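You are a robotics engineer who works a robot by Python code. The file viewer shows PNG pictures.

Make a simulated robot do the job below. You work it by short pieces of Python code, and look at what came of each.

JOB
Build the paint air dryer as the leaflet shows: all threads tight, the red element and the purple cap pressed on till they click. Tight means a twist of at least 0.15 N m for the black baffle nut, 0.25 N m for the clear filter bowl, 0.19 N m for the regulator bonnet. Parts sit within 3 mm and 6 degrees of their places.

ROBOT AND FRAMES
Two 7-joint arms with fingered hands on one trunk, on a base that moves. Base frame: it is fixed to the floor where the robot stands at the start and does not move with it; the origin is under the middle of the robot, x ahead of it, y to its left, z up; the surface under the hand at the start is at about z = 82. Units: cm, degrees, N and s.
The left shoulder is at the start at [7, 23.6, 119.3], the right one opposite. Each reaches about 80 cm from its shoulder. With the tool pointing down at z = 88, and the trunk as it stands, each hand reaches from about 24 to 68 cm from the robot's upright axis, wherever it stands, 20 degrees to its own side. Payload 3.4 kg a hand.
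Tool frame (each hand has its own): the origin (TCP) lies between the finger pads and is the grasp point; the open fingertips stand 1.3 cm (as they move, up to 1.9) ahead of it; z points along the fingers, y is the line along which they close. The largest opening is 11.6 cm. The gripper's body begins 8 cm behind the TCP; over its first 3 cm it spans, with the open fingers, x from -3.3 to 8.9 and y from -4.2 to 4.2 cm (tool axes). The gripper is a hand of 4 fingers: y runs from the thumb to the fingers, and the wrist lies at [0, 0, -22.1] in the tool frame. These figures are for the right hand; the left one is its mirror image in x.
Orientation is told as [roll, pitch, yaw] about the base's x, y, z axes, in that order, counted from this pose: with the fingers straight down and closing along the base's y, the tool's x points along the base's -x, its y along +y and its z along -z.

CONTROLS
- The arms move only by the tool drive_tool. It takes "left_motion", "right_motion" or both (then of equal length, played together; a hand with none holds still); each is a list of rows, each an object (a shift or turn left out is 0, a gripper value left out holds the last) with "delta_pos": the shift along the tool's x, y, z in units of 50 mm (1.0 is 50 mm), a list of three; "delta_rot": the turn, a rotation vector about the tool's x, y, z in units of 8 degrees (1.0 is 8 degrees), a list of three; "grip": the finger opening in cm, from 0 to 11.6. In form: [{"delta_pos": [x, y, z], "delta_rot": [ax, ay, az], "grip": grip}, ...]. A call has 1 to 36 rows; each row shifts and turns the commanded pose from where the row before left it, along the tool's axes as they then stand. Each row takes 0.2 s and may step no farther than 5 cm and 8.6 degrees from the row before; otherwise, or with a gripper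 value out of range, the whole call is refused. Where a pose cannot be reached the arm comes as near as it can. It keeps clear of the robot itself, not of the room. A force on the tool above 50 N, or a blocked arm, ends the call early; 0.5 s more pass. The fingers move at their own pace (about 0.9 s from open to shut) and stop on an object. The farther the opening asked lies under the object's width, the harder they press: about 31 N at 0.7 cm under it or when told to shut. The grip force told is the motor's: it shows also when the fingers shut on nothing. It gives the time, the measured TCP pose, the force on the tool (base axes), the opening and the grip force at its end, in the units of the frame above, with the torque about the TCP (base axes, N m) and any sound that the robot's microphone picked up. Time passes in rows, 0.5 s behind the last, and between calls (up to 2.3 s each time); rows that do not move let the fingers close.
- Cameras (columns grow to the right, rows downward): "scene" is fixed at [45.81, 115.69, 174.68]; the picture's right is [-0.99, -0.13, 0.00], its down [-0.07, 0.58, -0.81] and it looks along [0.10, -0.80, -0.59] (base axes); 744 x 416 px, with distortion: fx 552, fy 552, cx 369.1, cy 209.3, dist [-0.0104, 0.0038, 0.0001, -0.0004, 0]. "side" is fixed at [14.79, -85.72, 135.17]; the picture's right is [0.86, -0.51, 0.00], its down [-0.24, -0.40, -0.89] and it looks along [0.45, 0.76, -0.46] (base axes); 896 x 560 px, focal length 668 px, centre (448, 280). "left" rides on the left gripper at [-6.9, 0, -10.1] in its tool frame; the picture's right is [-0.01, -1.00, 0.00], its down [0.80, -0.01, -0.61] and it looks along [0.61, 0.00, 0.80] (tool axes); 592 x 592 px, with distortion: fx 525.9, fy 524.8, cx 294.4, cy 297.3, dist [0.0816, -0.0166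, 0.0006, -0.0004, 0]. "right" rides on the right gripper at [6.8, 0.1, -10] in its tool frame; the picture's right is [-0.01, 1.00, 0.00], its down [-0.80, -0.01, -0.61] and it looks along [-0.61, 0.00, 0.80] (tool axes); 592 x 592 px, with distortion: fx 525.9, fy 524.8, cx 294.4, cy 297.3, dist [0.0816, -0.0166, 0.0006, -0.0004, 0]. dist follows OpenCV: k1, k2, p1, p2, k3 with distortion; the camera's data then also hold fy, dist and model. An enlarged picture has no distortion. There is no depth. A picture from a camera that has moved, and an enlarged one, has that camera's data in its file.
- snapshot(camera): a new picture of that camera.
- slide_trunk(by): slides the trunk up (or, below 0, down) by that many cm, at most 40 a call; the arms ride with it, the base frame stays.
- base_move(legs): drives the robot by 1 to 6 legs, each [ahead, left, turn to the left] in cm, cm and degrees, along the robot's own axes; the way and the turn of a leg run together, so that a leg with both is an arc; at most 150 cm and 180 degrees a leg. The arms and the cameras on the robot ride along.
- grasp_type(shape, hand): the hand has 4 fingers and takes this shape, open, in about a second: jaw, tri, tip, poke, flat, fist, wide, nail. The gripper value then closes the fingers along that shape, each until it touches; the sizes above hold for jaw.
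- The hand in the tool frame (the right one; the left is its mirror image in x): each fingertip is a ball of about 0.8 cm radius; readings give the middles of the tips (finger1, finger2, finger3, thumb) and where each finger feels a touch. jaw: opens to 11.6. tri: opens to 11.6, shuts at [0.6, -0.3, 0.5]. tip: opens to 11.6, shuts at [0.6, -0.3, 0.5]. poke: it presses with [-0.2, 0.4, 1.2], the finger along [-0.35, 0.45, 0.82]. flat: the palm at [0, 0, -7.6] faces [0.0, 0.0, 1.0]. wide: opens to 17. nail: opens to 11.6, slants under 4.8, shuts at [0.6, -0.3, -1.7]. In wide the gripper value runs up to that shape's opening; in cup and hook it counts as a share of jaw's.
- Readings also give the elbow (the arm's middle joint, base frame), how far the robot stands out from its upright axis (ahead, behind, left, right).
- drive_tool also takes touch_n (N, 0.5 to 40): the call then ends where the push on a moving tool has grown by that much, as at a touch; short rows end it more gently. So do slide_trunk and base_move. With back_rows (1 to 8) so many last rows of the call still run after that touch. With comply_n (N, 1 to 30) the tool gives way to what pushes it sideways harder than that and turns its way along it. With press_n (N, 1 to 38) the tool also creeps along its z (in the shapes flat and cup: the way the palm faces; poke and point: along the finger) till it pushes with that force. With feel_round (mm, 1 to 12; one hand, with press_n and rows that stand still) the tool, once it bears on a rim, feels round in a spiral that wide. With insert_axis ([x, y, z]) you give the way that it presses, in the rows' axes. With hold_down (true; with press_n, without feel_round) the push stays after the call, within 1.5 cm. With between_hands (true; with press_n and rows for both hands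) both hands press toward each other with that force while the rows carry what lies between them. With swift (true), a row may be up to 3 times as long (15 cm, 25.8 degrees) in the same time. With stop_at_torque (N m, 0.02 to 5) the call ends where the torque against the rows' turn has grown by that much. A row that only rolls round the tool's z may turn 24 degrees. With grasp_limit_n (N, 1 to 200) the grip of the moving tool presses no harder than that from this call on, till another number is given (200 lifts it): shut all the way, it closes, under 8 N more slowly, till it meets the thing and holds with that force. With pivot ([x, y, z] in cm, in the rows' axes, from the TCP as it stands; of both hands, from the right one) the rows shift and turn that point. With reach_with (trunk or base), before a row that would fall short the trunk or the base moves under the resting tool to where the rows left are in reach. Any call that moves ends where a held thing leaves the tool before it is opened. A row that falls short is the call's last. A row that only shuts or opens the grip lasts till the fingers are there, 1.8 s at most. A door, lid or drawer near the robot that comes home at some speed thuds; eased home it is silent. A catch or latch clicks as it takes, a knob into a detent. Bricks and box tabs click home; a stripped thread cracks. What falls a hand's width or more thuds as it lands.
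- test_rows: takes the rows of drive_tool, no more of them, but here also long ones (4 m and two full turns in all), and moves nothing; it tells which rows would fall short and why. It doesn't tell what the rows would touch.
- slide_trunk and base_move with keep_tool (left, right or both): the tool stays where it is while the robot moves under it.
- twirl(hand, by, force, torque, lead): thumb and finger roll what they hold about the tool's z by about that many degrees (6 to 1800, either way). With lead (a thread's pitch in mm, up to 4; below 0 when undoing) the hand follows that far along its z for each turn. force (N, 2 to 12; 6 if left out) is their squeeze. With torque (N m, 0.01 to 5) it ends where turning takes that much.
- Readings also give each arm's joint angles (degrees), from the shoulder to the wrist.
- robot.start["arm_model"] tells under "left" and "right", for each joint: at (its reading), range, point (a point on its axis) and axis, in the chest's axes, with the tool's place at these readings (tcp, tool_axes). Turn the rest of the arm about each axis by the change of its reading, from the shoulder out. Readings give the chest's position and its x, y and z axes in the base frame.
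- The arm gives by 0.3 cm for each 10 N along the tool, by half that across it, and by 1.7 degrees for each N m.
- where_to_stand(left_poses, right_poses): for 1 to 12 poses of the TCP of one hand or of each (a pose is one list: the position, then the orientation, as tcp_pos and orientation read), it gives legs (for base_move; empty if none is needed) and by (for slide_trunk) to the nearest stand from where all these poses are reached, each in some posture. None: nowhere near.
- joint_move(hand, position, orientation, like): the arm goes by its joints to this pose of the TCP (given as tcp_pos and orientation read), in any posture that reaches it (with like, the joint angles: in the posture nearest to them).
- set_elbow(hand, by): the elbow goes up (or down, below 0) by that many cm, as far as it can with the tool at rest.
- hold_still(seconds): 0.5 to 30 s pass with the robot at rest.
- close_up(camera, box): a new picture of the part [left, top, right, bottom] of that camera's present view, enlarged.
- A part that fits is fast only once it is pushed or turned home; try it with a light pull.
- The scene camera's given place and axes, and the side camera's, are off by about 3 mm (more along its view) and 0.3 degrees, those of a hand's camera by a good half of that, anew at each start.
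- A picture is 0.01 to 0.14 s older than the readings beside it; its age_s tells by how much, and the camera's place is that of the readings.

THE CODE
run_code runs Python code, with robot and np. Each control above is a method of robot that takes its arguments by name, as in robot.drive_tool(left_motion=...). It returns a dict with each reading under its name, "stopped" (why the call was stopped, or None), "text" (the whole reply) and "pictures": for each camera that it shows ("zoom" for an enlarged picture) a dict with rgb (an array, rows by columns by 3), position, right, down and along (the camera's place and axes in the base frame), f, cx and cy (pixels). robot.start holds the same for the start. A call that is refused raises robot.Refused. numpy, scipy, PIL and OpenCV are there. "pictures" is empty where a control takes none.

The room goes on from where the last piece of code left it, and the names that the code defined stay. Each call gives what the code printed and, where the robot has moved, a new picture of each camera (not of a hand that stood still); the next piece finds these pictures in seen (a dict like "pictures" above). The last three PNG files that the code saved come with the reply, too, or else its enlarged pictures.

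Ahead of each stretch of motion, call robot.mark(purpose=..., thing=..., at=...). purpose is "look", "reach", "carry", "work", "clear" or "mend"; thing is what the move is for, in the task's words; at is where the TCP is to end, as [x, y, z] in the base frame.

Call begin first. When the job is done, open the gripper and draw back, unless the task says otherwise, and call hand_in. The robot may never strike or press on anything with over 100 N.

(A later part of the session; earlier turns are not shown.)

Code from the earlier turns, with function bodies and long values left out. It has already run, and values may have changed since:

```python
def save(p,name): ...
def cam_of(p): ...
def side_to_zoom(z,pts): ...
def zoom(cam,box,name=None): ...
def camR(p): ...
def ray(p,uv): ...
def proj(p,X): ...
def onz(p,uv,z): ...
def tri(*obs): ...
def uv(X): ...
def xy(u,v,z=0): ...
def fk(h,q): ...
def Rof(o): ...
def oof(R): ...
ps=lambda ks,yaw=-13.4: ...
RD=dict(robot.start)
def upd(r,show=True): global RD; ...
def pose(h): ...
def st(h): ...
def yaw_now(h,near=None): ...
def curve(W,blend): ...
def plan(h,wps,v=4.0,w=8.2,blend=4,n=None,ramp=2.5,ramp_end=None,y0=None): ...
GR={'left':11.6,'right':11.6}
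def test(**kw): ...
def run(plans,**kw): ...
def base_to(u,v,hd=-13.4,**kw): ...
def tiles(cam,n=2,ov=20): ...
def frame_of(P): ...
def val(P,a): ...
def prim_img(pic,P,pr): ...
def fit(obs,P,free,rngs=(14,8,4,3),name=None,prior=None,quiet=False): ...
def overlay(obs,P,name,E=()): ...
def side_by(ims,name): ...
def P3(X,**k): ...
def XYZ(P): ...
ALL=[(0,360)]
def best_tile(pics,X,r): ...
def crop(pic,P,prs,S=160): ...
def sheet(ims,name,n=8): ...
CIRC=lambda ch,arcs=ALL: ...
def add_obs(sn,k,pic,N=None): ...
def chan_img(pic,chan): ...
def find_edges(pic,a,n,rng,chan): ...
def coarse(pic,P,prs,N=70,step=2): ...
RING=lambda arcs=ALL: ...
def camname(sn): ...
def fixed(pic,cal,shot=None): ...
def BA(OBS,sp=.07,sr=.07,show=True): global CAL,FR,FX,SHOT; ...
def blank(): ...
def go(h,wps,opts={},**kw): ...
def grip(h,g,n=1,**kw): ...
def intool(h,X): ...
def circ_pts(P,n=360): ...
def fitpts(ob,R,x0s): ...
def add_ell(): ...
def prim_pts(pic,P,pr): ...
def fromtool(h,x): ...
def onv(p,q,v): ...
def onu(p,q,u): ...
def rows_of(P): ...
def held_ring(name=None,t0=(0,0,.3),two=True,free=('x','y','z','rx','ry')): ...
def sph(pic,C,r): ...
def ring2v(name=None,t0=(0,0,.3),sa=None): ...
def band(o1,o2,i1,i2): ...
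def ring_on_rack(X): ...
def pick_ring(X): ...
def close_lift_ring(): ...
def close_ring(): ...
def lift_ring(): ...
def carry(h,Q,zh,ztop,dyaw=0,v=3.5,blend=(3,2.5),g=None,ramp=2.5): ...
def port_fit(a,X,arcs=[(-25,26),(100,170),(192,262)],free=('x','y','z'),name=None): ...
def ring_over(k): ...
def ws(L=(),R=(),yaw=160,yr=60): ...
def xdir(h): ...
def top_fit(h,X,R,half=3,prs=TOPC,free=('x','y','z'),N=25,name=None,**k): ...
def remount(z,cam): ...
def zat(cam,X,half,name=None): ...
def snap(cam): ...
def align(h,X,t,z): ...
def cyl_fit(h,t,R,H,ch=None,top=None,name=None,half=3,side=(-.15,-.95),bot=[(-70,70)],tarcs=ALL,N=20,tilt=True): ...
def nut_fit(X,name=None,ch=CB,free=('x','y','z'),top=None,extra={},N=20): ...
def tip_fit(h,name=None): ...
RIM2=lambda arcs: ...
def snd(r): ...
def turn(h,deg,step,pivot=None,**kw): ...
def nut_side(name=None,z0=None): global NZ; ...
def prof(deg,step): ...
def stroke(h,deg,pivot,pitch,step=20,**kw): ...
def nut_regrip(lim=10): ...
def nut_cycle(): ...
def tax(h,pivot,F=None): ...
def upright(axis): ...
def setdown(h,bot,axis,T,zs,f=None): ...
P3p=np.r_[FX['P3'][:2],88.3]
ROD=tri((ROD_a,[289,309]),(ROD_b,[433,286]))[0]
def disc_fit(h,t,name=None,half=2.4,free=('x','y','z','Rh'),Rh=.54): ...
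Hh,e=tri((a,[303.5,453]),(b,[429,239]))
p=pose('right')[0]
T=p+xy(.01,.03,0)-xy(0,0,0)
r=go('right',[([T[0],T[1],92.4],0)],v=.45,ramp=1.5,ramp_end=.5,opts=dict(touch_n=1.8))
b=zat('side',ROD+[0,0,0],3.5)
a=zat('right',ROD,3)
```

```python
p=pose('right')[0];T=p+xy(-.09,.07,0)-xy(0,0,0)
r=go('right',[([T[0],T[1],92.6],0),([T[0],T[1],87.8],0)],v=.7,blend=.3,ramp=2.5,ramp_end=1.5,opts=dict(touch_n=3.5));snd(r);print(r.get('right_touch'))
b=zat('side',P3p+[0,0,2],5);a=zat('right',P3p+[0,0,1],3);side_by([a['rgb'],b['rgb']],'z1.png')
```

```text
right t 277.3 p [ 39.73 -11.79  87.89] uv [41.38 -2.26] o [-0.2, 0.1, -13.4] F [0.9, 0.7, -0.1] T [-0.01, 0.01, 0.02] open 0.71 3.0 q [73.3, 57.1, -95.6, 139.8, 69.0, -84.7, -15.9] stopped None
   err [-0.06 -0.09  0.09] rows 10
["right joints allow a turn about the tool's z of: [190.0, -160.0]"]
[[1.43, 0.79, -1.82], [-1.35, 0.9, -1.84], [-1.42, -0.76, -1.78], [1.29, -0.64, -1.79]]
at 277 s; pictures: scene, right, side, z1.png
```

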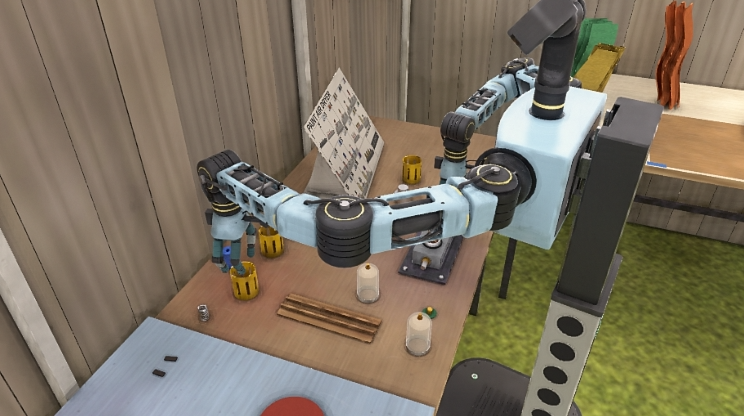

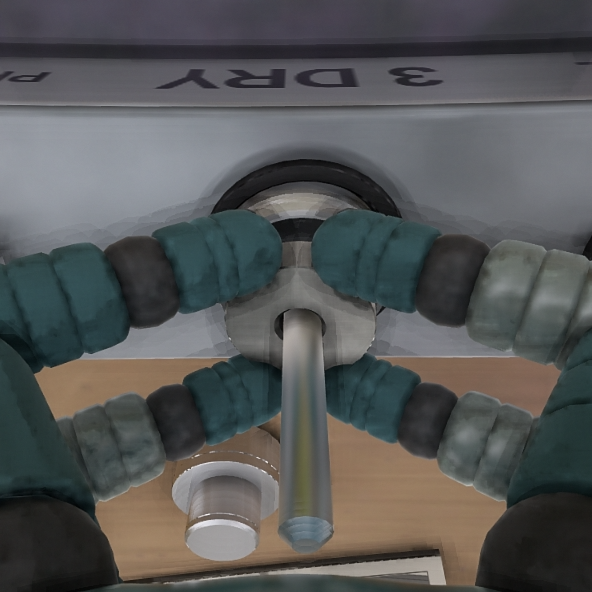

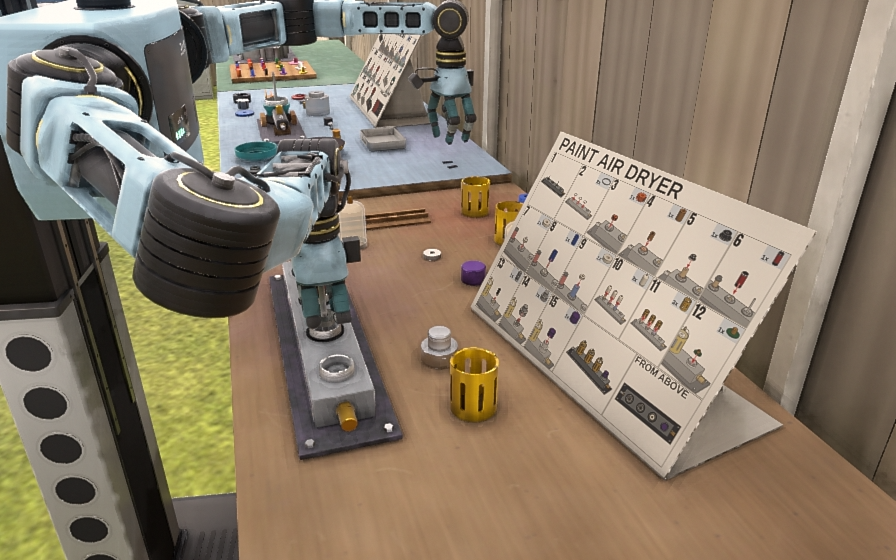

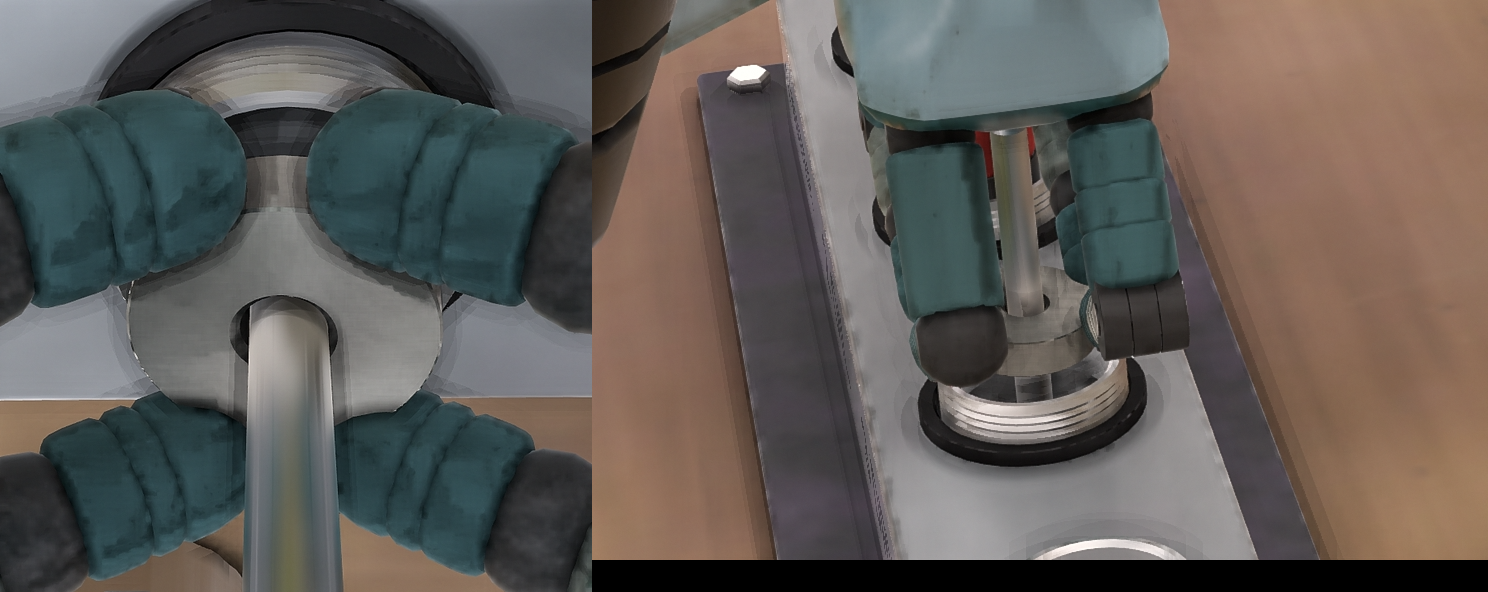

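```python
K=xy(49,-16.6,100)
robot.mark(purpose='clear',thing='white disc',at=[float(x) for x in K])
r=upd(robot.drive_tool(right_motion=[dict(delta_pos=[0,0,0],grip=2.8)]));GR['right']=2.8;snd(r)
a=zat('right',P3p+[0,0,0],3)
p=pose('right')[0]
r=go('right',[([p[0],p[1],98],0),(K,0)],v=3.5,blend=2.5);snd(r)
b=zat('side',P3p+[0,0,1],4);side_by([a['rgb'],b['rgb']],'z1.png')
```

```text
["right joints allow a turn about the tool's z of: [190.0, -160.0]"]
right t 280.9 p [ 43.86 -27.55  99.93] uv [ 49.05 -16.64] o [-0.1, 0.2, -13.3] F [1.3, -0.5, 0.2] T [0.02, 0.04, -0.01] open 2.73 0.0 q [86.1, 74.1, -80.2, 123.2, 92.3, -95.7, -51.1] stopped None
   err [ 0.04 -0.05 -0.07] rows 10
["right joints allow a turn about the tool's z of: [220.0, -120.0]"]
at 281 s; pictures: scene, right, side, z1.png
```

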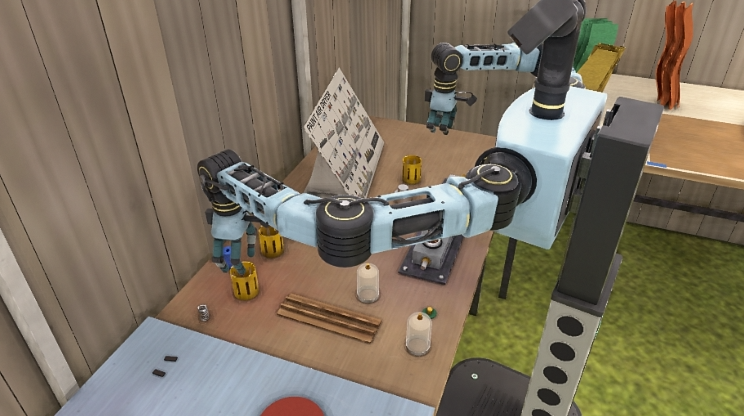

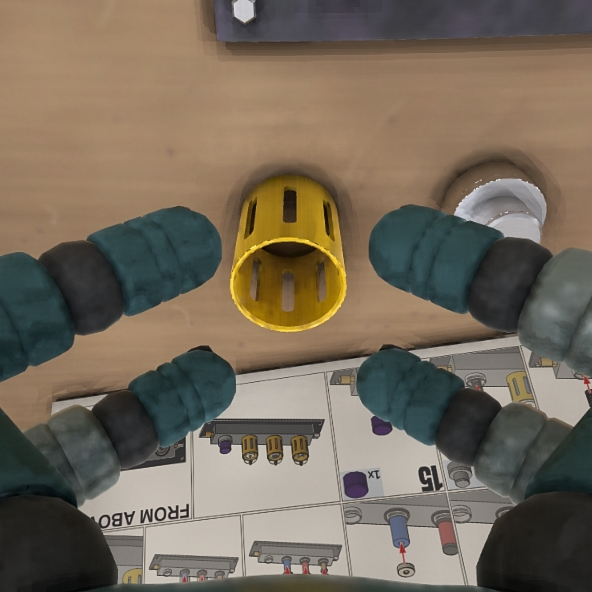

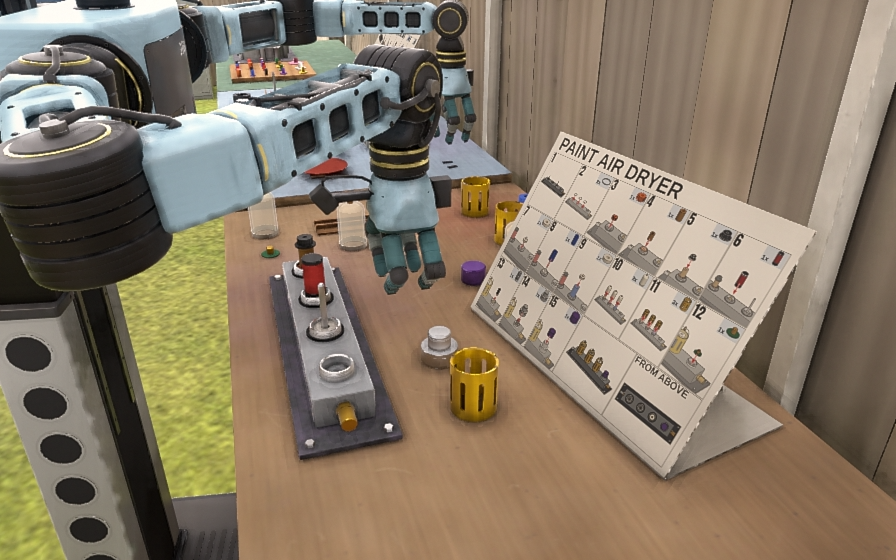

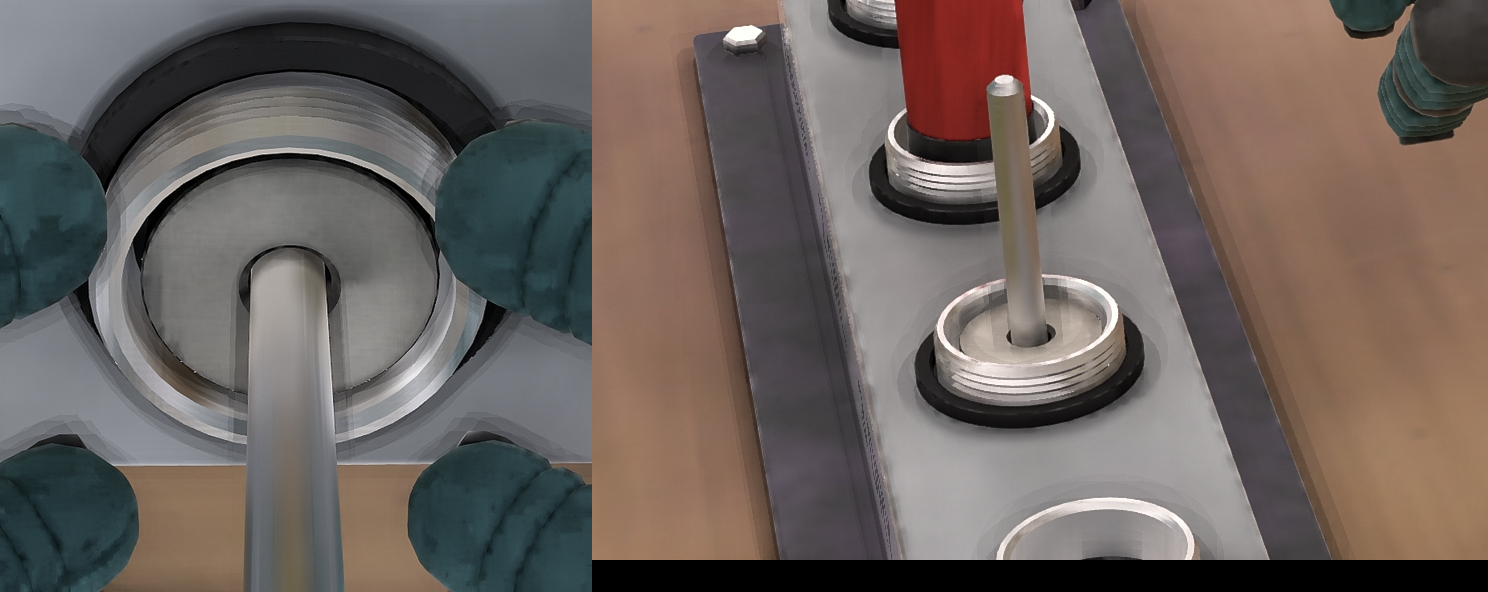

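```python
print('disc top',uv(onv(b,[439,335],-2.15)))
Xg=xy(57.5,-16.9,89);a=zat('right',Xg,4);b=zat('side',Xg-[0,0,3],6)
pa=[(('circ','R',0,[(90,270)]),None)];pb=[(('circ','R',0,[(100,260)]),None),(('circ','R',lambda P:-P['H'],[(-80,80)]),None),(('side','R',-.5,-6,(1,-1)),None)]
P=coarse(a,P3(Xg,R=2.85,H=6.9),pa,N=30);P=fit([(a,pa),(b,pb)],P,['x','y','z','R','H'],rngs=(14,8,4,3),name='z0.png');print(uv(XYZ(P)));GC=P
robot.mark(purpose='reach',thing='blue cartridge',at=[float(x) for x in xy(87.7,37.5,98)])
r=base_to(22,19,-35.4);st('left');st('right')
```

```text
disc top [41.57 -2.15 87.95]
{'x': 51.868, 'y': -29.865, 'z': 89.059, 'R': 2.867, 'H': 6.991} n 151 med 0.31 in1.5 0.95
[ 57.38 -17.03  89.06]
base [25.79, 13.15, -34.6] [22.04 18.77] None
left t 282.7 p [94.15 16.81 97.87] uv [87.69 38.17] o [0.2, -0.1, 166.1] F [-0.8, -0.3, 0.1] T [-0.04, 0.01, -0.02] open 3.94 0.1 q [93.1, 59.5, -93.2, 71.6, 91.8, -89.8, -56.7] stopped None
right t 282.7 p [ 41.74 -32.53 100.01] uv [ 48.14 -21.97] o [0.0, -0.1, -24.9] F [0.2, -0.3, 0.6] T [0.0, 0.0, 0.06] open 2.73 0.0 q [86.0, 74.5, -80.2, 123.5, 92.3, -95.4, -51.1] stopped None
at 283 s; pictures: scene, right, left, side, z0.png
```

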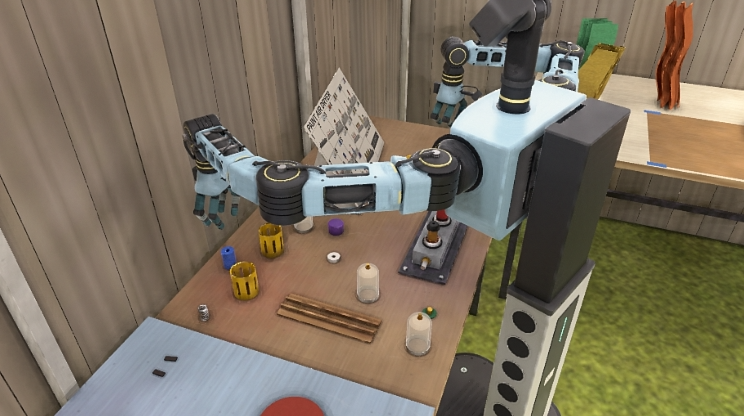

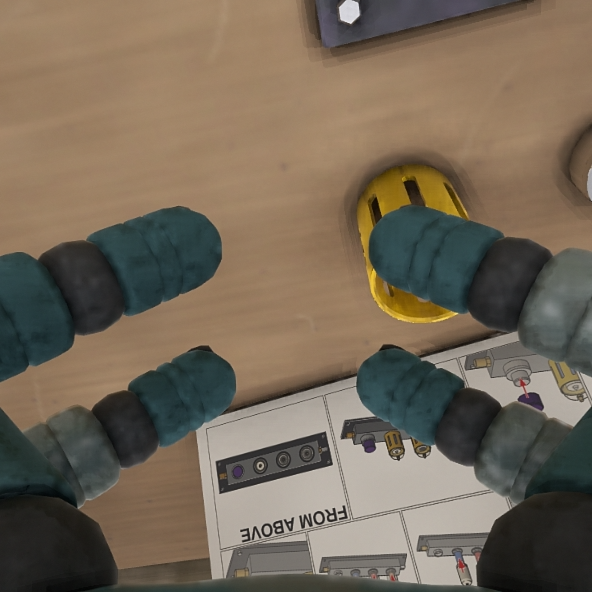

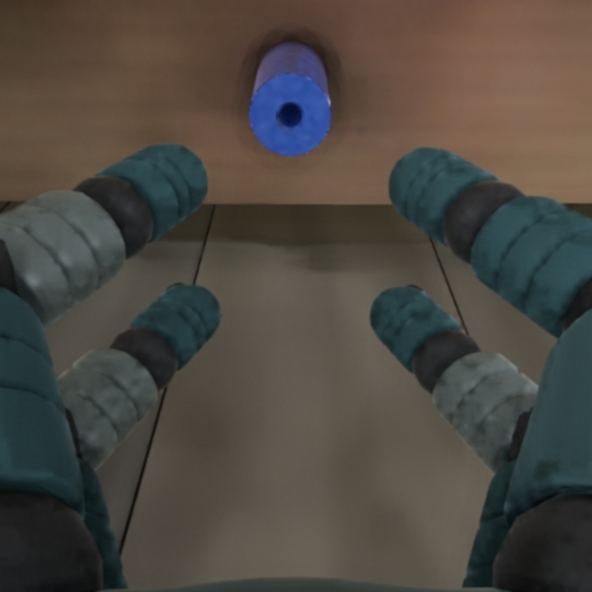

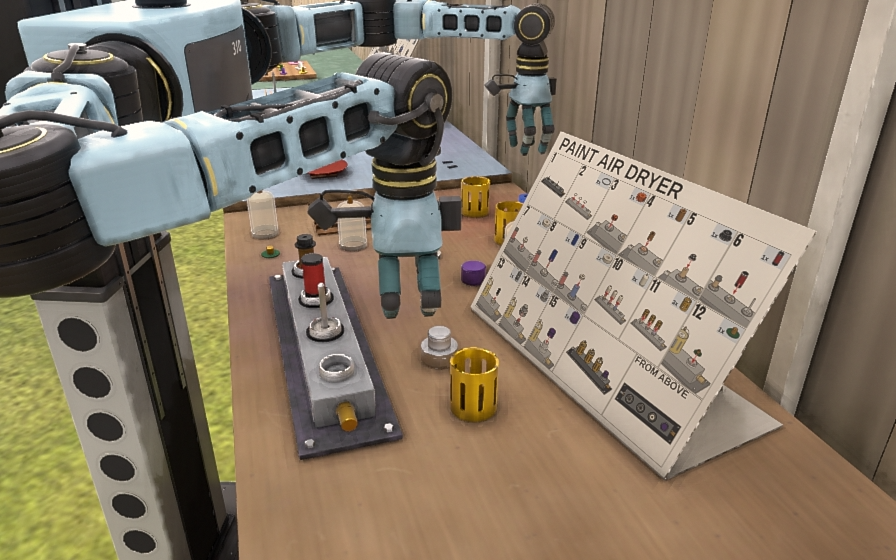

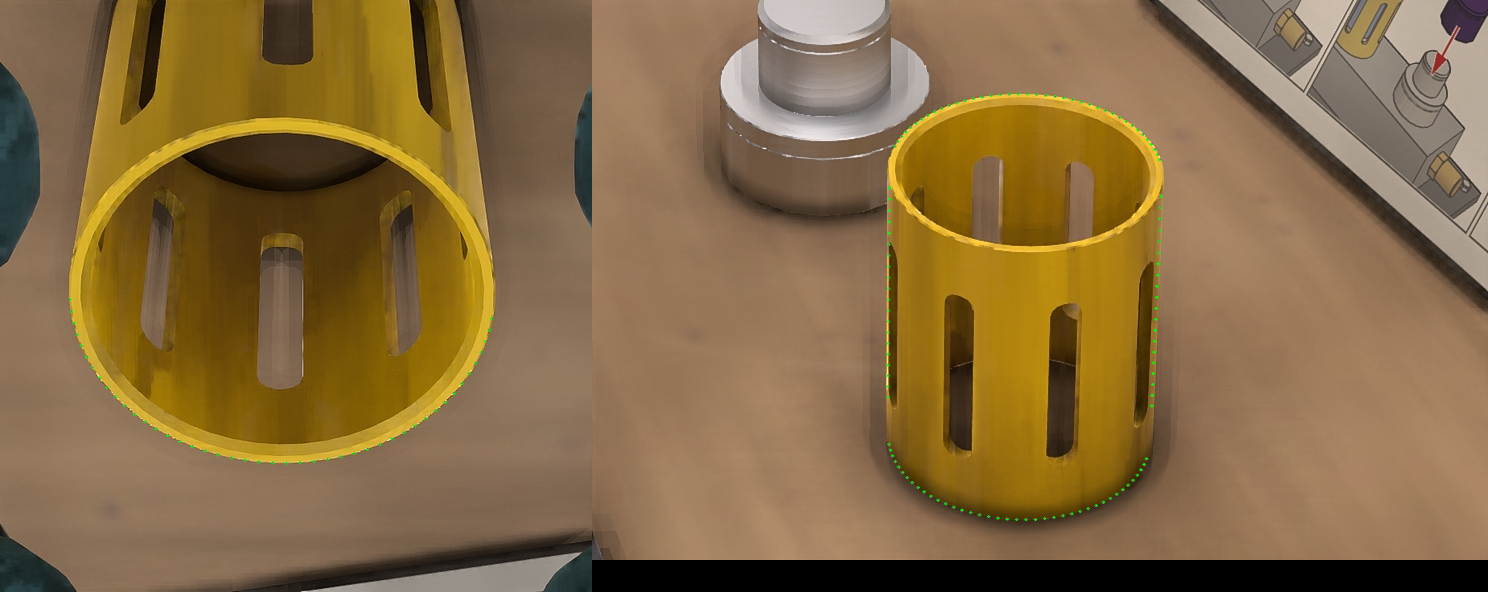

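```python
Xb=onz(remount(seen['left'],'left'),[290,113],87.3);print(uv(Xb))
a=zat('left',Xb-[0,0,1.5],3.2);b=zat('scene',Xb-[0,0,2.5],4.5)
pa=[(('circ','R',0,ALL),None),(('circ','R',lambda P:-P['H'],[(-60,60)]),None)]
pb=[(('circ','R',0,[(100,260)]),None),(('side','R',-.5,-3,(1,-1)),None)]
P=coarse(a,P3(Xb,R=1.47,H=5.2),pa[:1],N=20);P=fit([(a,pa),(b,pb)],P,['x','y','z','R','H'],rngs=(14,8,4,3),name='z0.png');print(uv(XYZ(P)),P['z']-P['H']);BL=P
```

```text
[87.67 37.88 87.3 ]
{'x': 94.334, 'y': 16.518, 'z': 87.06, 'R': 1.539, 'H': 5.467} n 139 med 0.67 in1.5 0.74
[87.94 37.93 87.06] 81.59241364401824
at 283 s; pictures: z0.png
```

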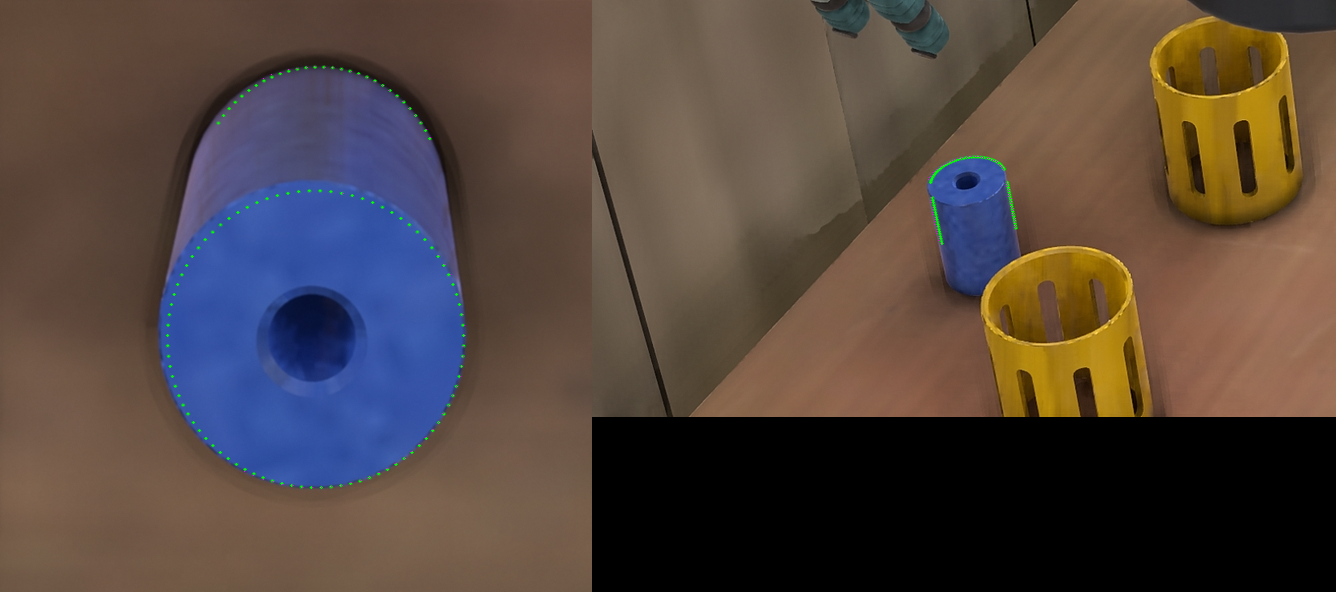

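```python
X1,e=tri((a,[312,340]),(b,[967-592,181]));print(uv(X1),e);a_prev=a
pa=[(('circ','R',0,[(80,280)]),None),(('circ','Rh',0,ALL),None)]
P=fit([(a,pa)],P3(X1,R=1.58,Rh=.56),['x','y','R','Rh'],rngs=(8,4,3));Xb=XYZ(P)
r=go('left',[([Xb[0],Xb[1],89.2],0,4.0)],v=2.5)
a=zat('left',Xb,2.6)
P=coarse(a,P,pa,N=24);P=fit([(a,pa),(a_prev,pa)],P,['x','y','z','R','Rh'],rngs=(8,5,3),name='z0.png');print(uv(XYZ(P)),intool('left',XYZ(P)));BL=P
```

```text
[87.95 37.92 87.02] [0.06 0.06]
{'x': 94.305, 'y': 16.485, 'z': 87.016, 'R': 1.584, 'Rh': 0.579} n 135 med 0.16 in1.5 0.99
left t 285.2 p [94.24 16.32 89.18] uv [87.89 37.72] o [-0.2, -0.1, 166.1] F [0.3, 0.2, -0.1] T [-0.01, -0.01, 0.0] open 4.09 0.1 q [82.9, 57.0, -93.9, 68.3, 89.9, -79.3, -57.2] stopped None
   err [-0.07 -0.17 -0.02] rows 6
{'x': 94.233, 'y': 16.366, 'z': 87.059, 'R': 1.582, 'Rh': 0.581} n 193 med 0.3 in1.5 0.84
[87.87 37.76 87.06] [-0.01 -0.04  2.12]
at 285 s; pictures: scene, left, side, z0.png
```

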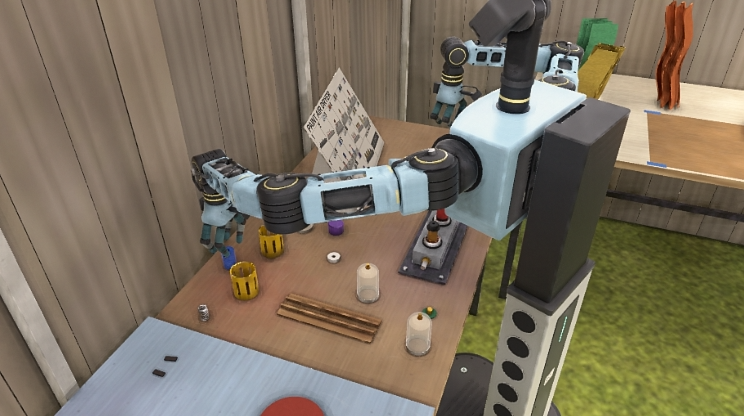

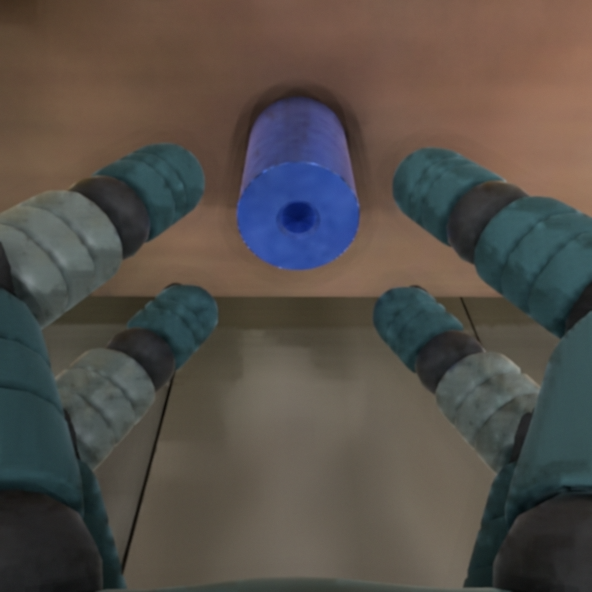

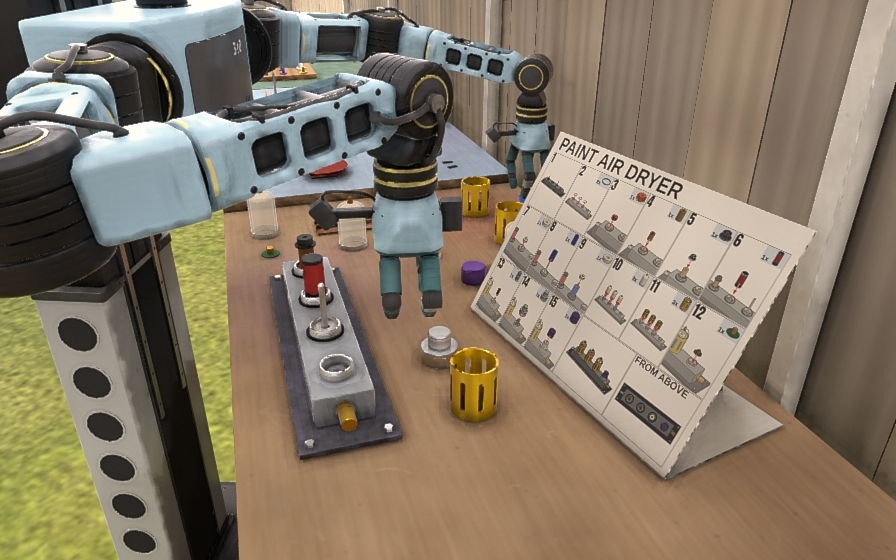

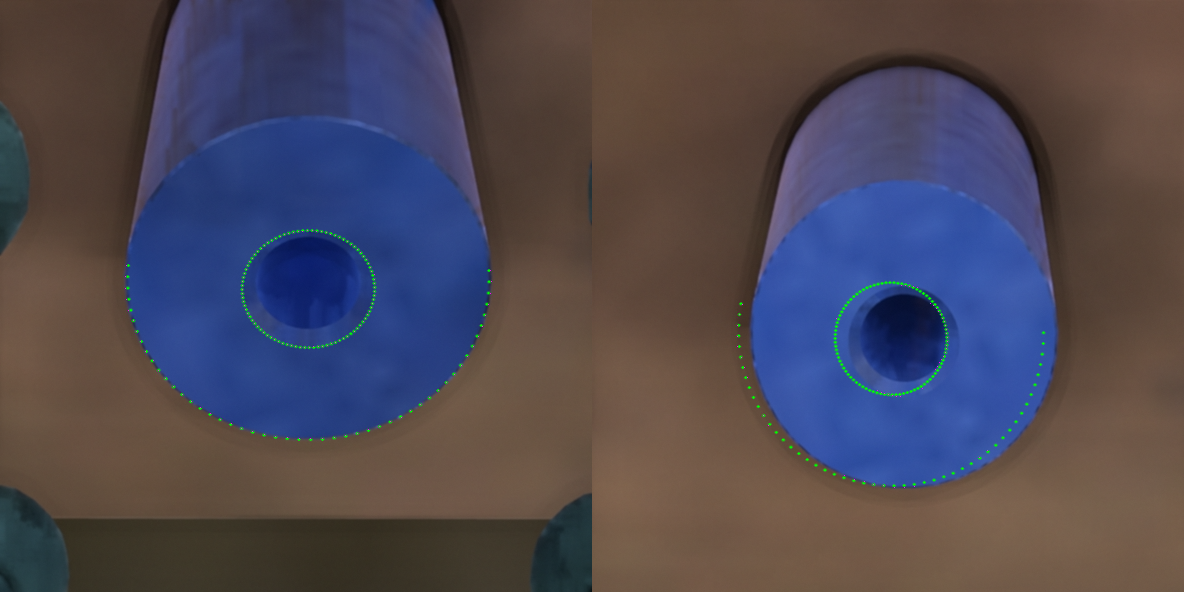

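```python
Xb=XYZ(BL)
robot.mark(purpose='reach',thing='blue cartridge',at=[Xb[0],Xb[1],86.3])
r=go('left',[([Xb[0],Xb[1],86.3],0,3.2)],v=1.2,ramp=1.5)
r=upd(robot.drive_tool(left_motion=[dict(delta_pos=[0,0,0],grip=0)]+[dict(delta_pos=[0,0,0])]*3,grasp_limit_n=8));GR['left']=0
st('left');print(RD['left_fingertips'],r.get('left_touch'))
def blue_fit(name=None):
    Xt=fromtool('left',[0,0,-.75]);a=zat('left',Xt-[0,0,2.3],3.6);H=5.
    pa=[(('circ','R',0,[(85,275)]),None),(('circ','Rh',0,ALL),None),(('circ','R',lambda P:-P['H'],[(-55,55)]),None)]
    P=P3(Xt,R=1.582,Rh=.58,H=H,rx=0,ry=0)
    P=coarse(a,P,pa[:2],N=30);P=fit([(a,pa[:2])],P,['x','y','z'],rngs=(10,6,3),quiet=True)
    P=fit([(a,pa)],P,['x','y','z','rx','ry'],rngs=(12,8,5,3),name=name)
    Xt,Rm=frame_of(P);bot=Xt-H*Rm[:,2];print('top',uv(Xt),'bot',uv(bot),intool('left',Xt),intool('left',bot));return P,bot,Rm,a
P,bot,Rm,a=blue_fit('z0.png')
```

```text
left t 286.4 p [94.28 16.55 86.27] uv [87.88 37.95] o [-0.2, -0.1, 166.1] F [0.4, -0.2, -0.3] T [0.01, -0.01, -0.02] open 3.26 0.1 q [79.5, 55.6, -94.0, 66.2, 89.5, -76.0, -57.9] stopped None
   err [ 0.05  0.18 -0.03] rows 4
left t 288.1 p [94.28 16.56 86.24] uv [87.88 37.96] o [-0.2, -0.1, 166.1] F [0.3, 1.2, -0.5] T [0.02, 0.0, 0.0] open 0.93 7.8 q [79.5, 55.7, -94.0, 66.2, 89.5, -75.9, -57.9] stopped None
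[[-1.85, 0.98, 0.37], [1.88, 1.03, 0.38], [1.89, -1.12, 0.41], [-1.93, -1.01, 0.35]] [[-1.48, 0.71, 0.39], [1.24, 0.86, 0.33], [1.45, -0.77, 0.36], [-1.31, -0.76, 0.37]]
{'x': 94.309, 'y': 16.533, 'z': 87.062, 'R': 1.582, 'Rh': 0.58, 'H': 5.0, 'rx': 0.314, 'ry': 0.582} n 139 med 0.16 in1.5 0.97
top [87.91 37.94 87.06] bot [87.85 37.95 82.06] [ 0.03  0.02 -0.82] [-0.01  0.02  4.18]
at 288 s; pictures: scene, left, side, z0.png
```

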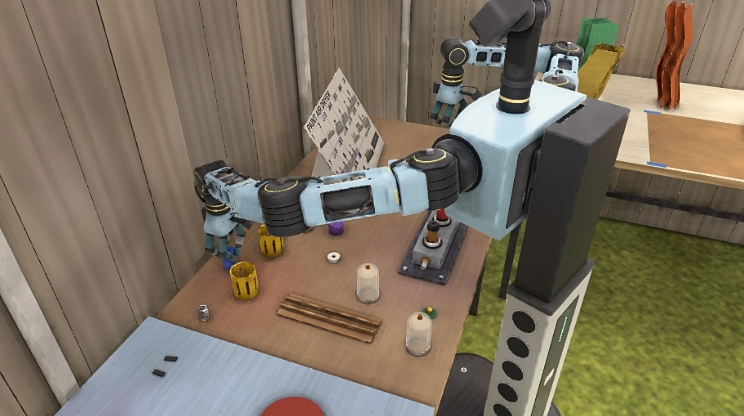

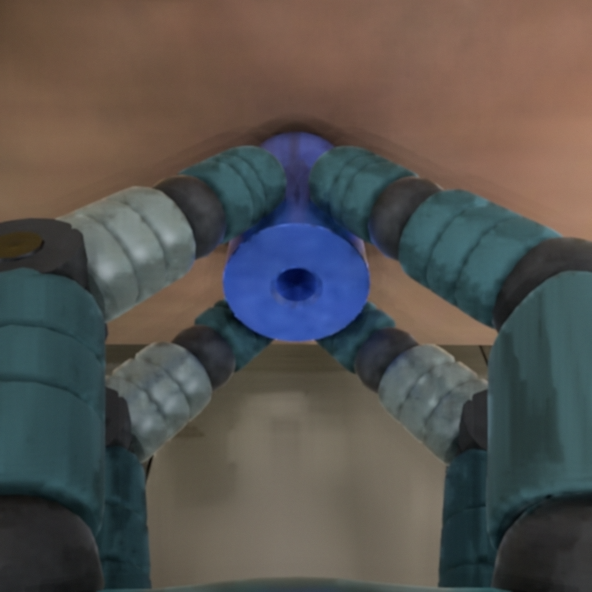

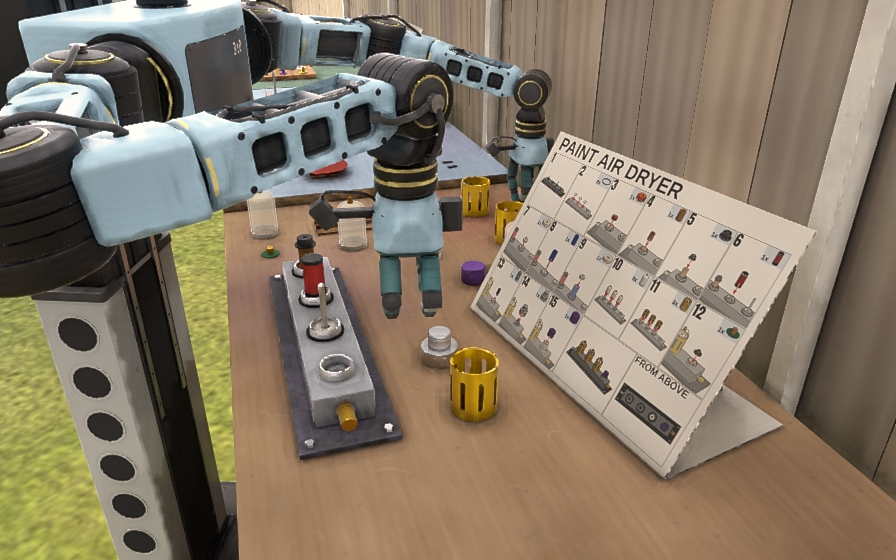

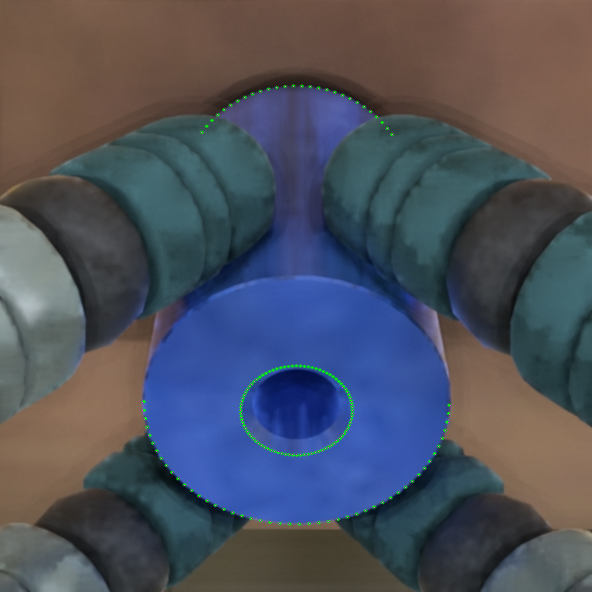

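```python
robot.mark(purpose='carry',thing='blue cartridge',at=[ROD[0],ROD[1],92.1])
r=carry('left',ROD,99.6,101,v=4.2,blend=(6,1.4),ramp=3);snd(r)
P,bot,Rm,a=blue_fit('z0.png')
a2=zat('left',P3p+[0,0,1],3.5)
Pp,prs=port_fit(a2,P3p,arcs=[(-120,120)],free=('x','y'),name='z1.png')
b=zat('side',ROD+[0,0,1],4.5)
pb=[(('circ','R',lambda P:-P['H'],[(-80,80)]),None),(('side','R',-3,-4.8,(1,-1)),None)]
Ps=fit([(b,pb)],coarse(b,P,pb,N=12),['x','y'],rngs=(8,5,3),name='z2.png');X_,R_=frame_of(Ps);print('side bot',uv(X_-5*R_[:,2]))
```

```text
left t 293.5 p [ 39.82 -11.83  99.64] uv [41.48 -2.28] o [0.3, 0.2, 166.3] F [0.0, -0.6, -0.2] T [-0.02, 0.0, -0.03] open 0.92 8.3 q [97.8, -7.6, -90.3, 103.1, 96.7, -86.9, 41.9] stopped None
   err [-0.06 -0.08  0.04] rows 21
["left joints allow a turn about the tool's z of: [210.0, -130.0]"]
{'x': 39.853, 'y': -11.865, 'z': 100.505, 'R': 1.582, 'Rh': 0.58, 'H': 5.0, 'rx': 0.38, 'ry': 0.572} n 146 med 0.21 in1.5 0.97
top [ 41.52  -2.31 100.51] bot [41.46 -2.29 95.51] [ 0.04  0.03 -0.86] [-0.03 -0.02  4.13]
{'x': 39.683, 'y': -11.493, 'z': 88.3, 'R': 2.0} n 60 med 0.19 in1.5 1.0
port [41.27 -1.98 88.3 ]
{'x': 40.047, 'y': -11.88, 'z': 100.505, 'R': 1.582, 'Rh': 0.58, 'H': 5.0, 'rx': 0.38, 'ry': 0.572} n 79 med 0.4 in1.5 0.91
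side bot [41.65 -2.26 95.51]
at 293 s; pictures: scene, left, side, z0.png, z1.png, z2.png
```

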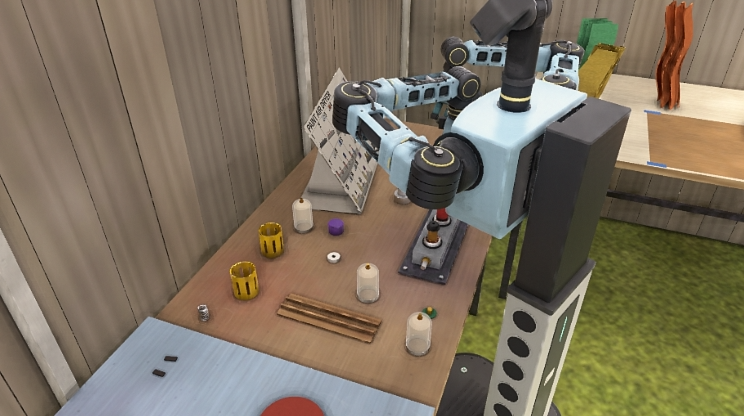

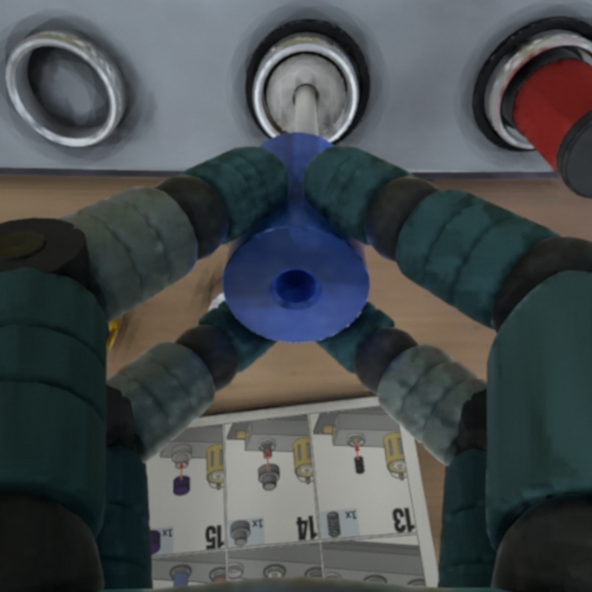

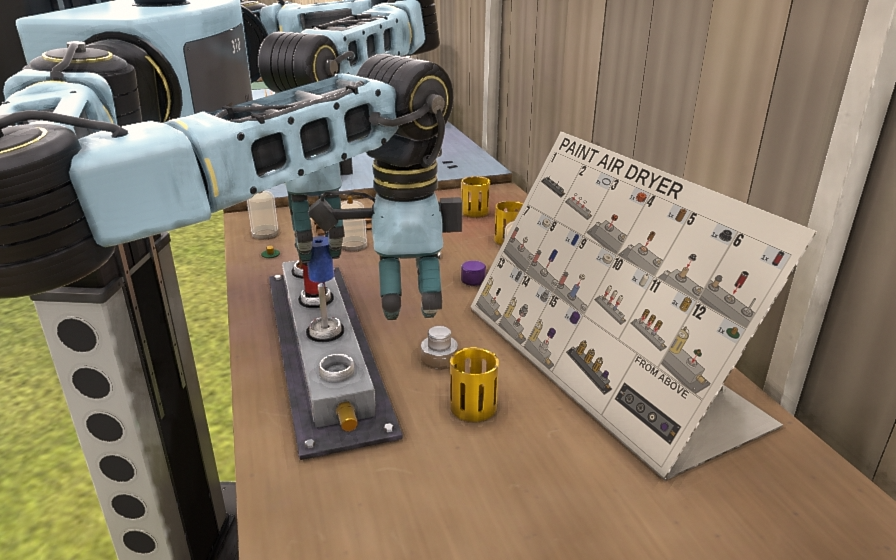

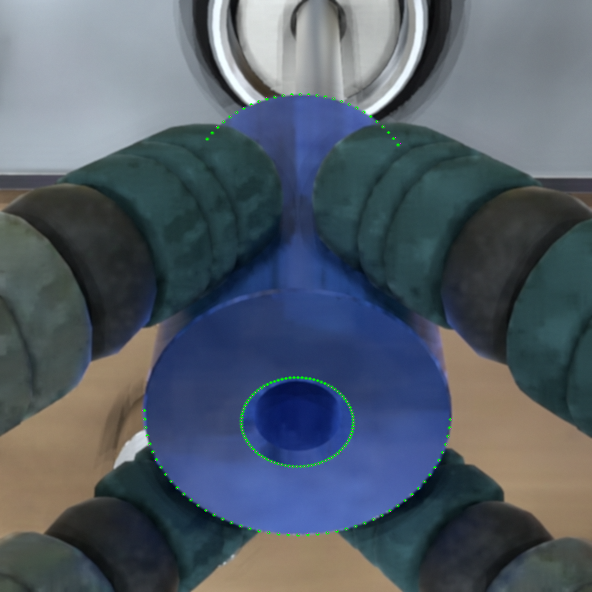

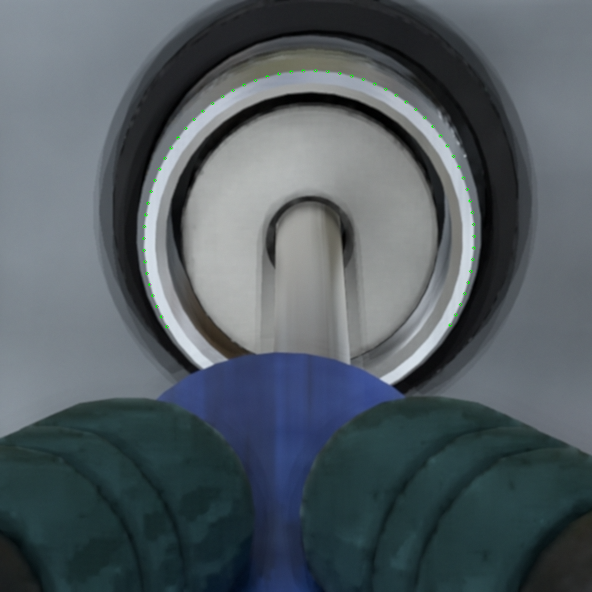

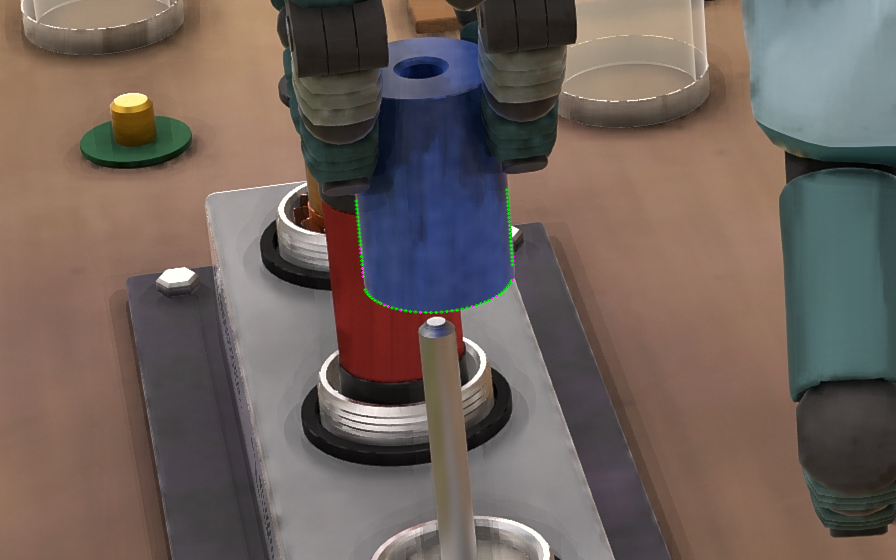

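```python
def duv(du,dv,dz=0): return xy(du,dv,dz)-xy(0,0,0)
T=bot+duv(-.15,.28)
PL=setdown('left',bot,Rm[:,2],T,[95.3,95.0,94.7,94.4,94.1,93.7,93.2,92.5,91.7,90.9,90.1,89.4,88.8,88.4,88.1,87.9,87.8])
r=run({'left':PL},touch_n=3);snd(r);print(r.get('left_touch'))
b=zat('side',P3p+[0,0,3],5);a=zat('left',P3p+[0,0,3.5],4);side_by([a['rgb'],b['rgb']],'z0.png')
```

```text
left t 297.8 p [ 39.76 -11.6   92.11] uv [41.37 -2.07] o [0.5, 0.8, 166.4] F [1.3, -0.5, 1.6] T [-0.03, 0.01, 0.0] open 0.93 8.3 q [91.4, -8.8, -100.0, 103.4, 87.9, -79.9, 43.7] stopped None
   err [ 0.06 -0.1   0.18] rows 17
["left joints allow a turn about the tool's z of: [210.0, -130.0]"]
[[-1.44, 0.64, 0.29], [1.42, 0.63, 0.3], [1.43, -0.67, 0.37], [-1.33, -0.77, 0.32]]
at 298 s; pictures: scene, left, side, z0.png
```

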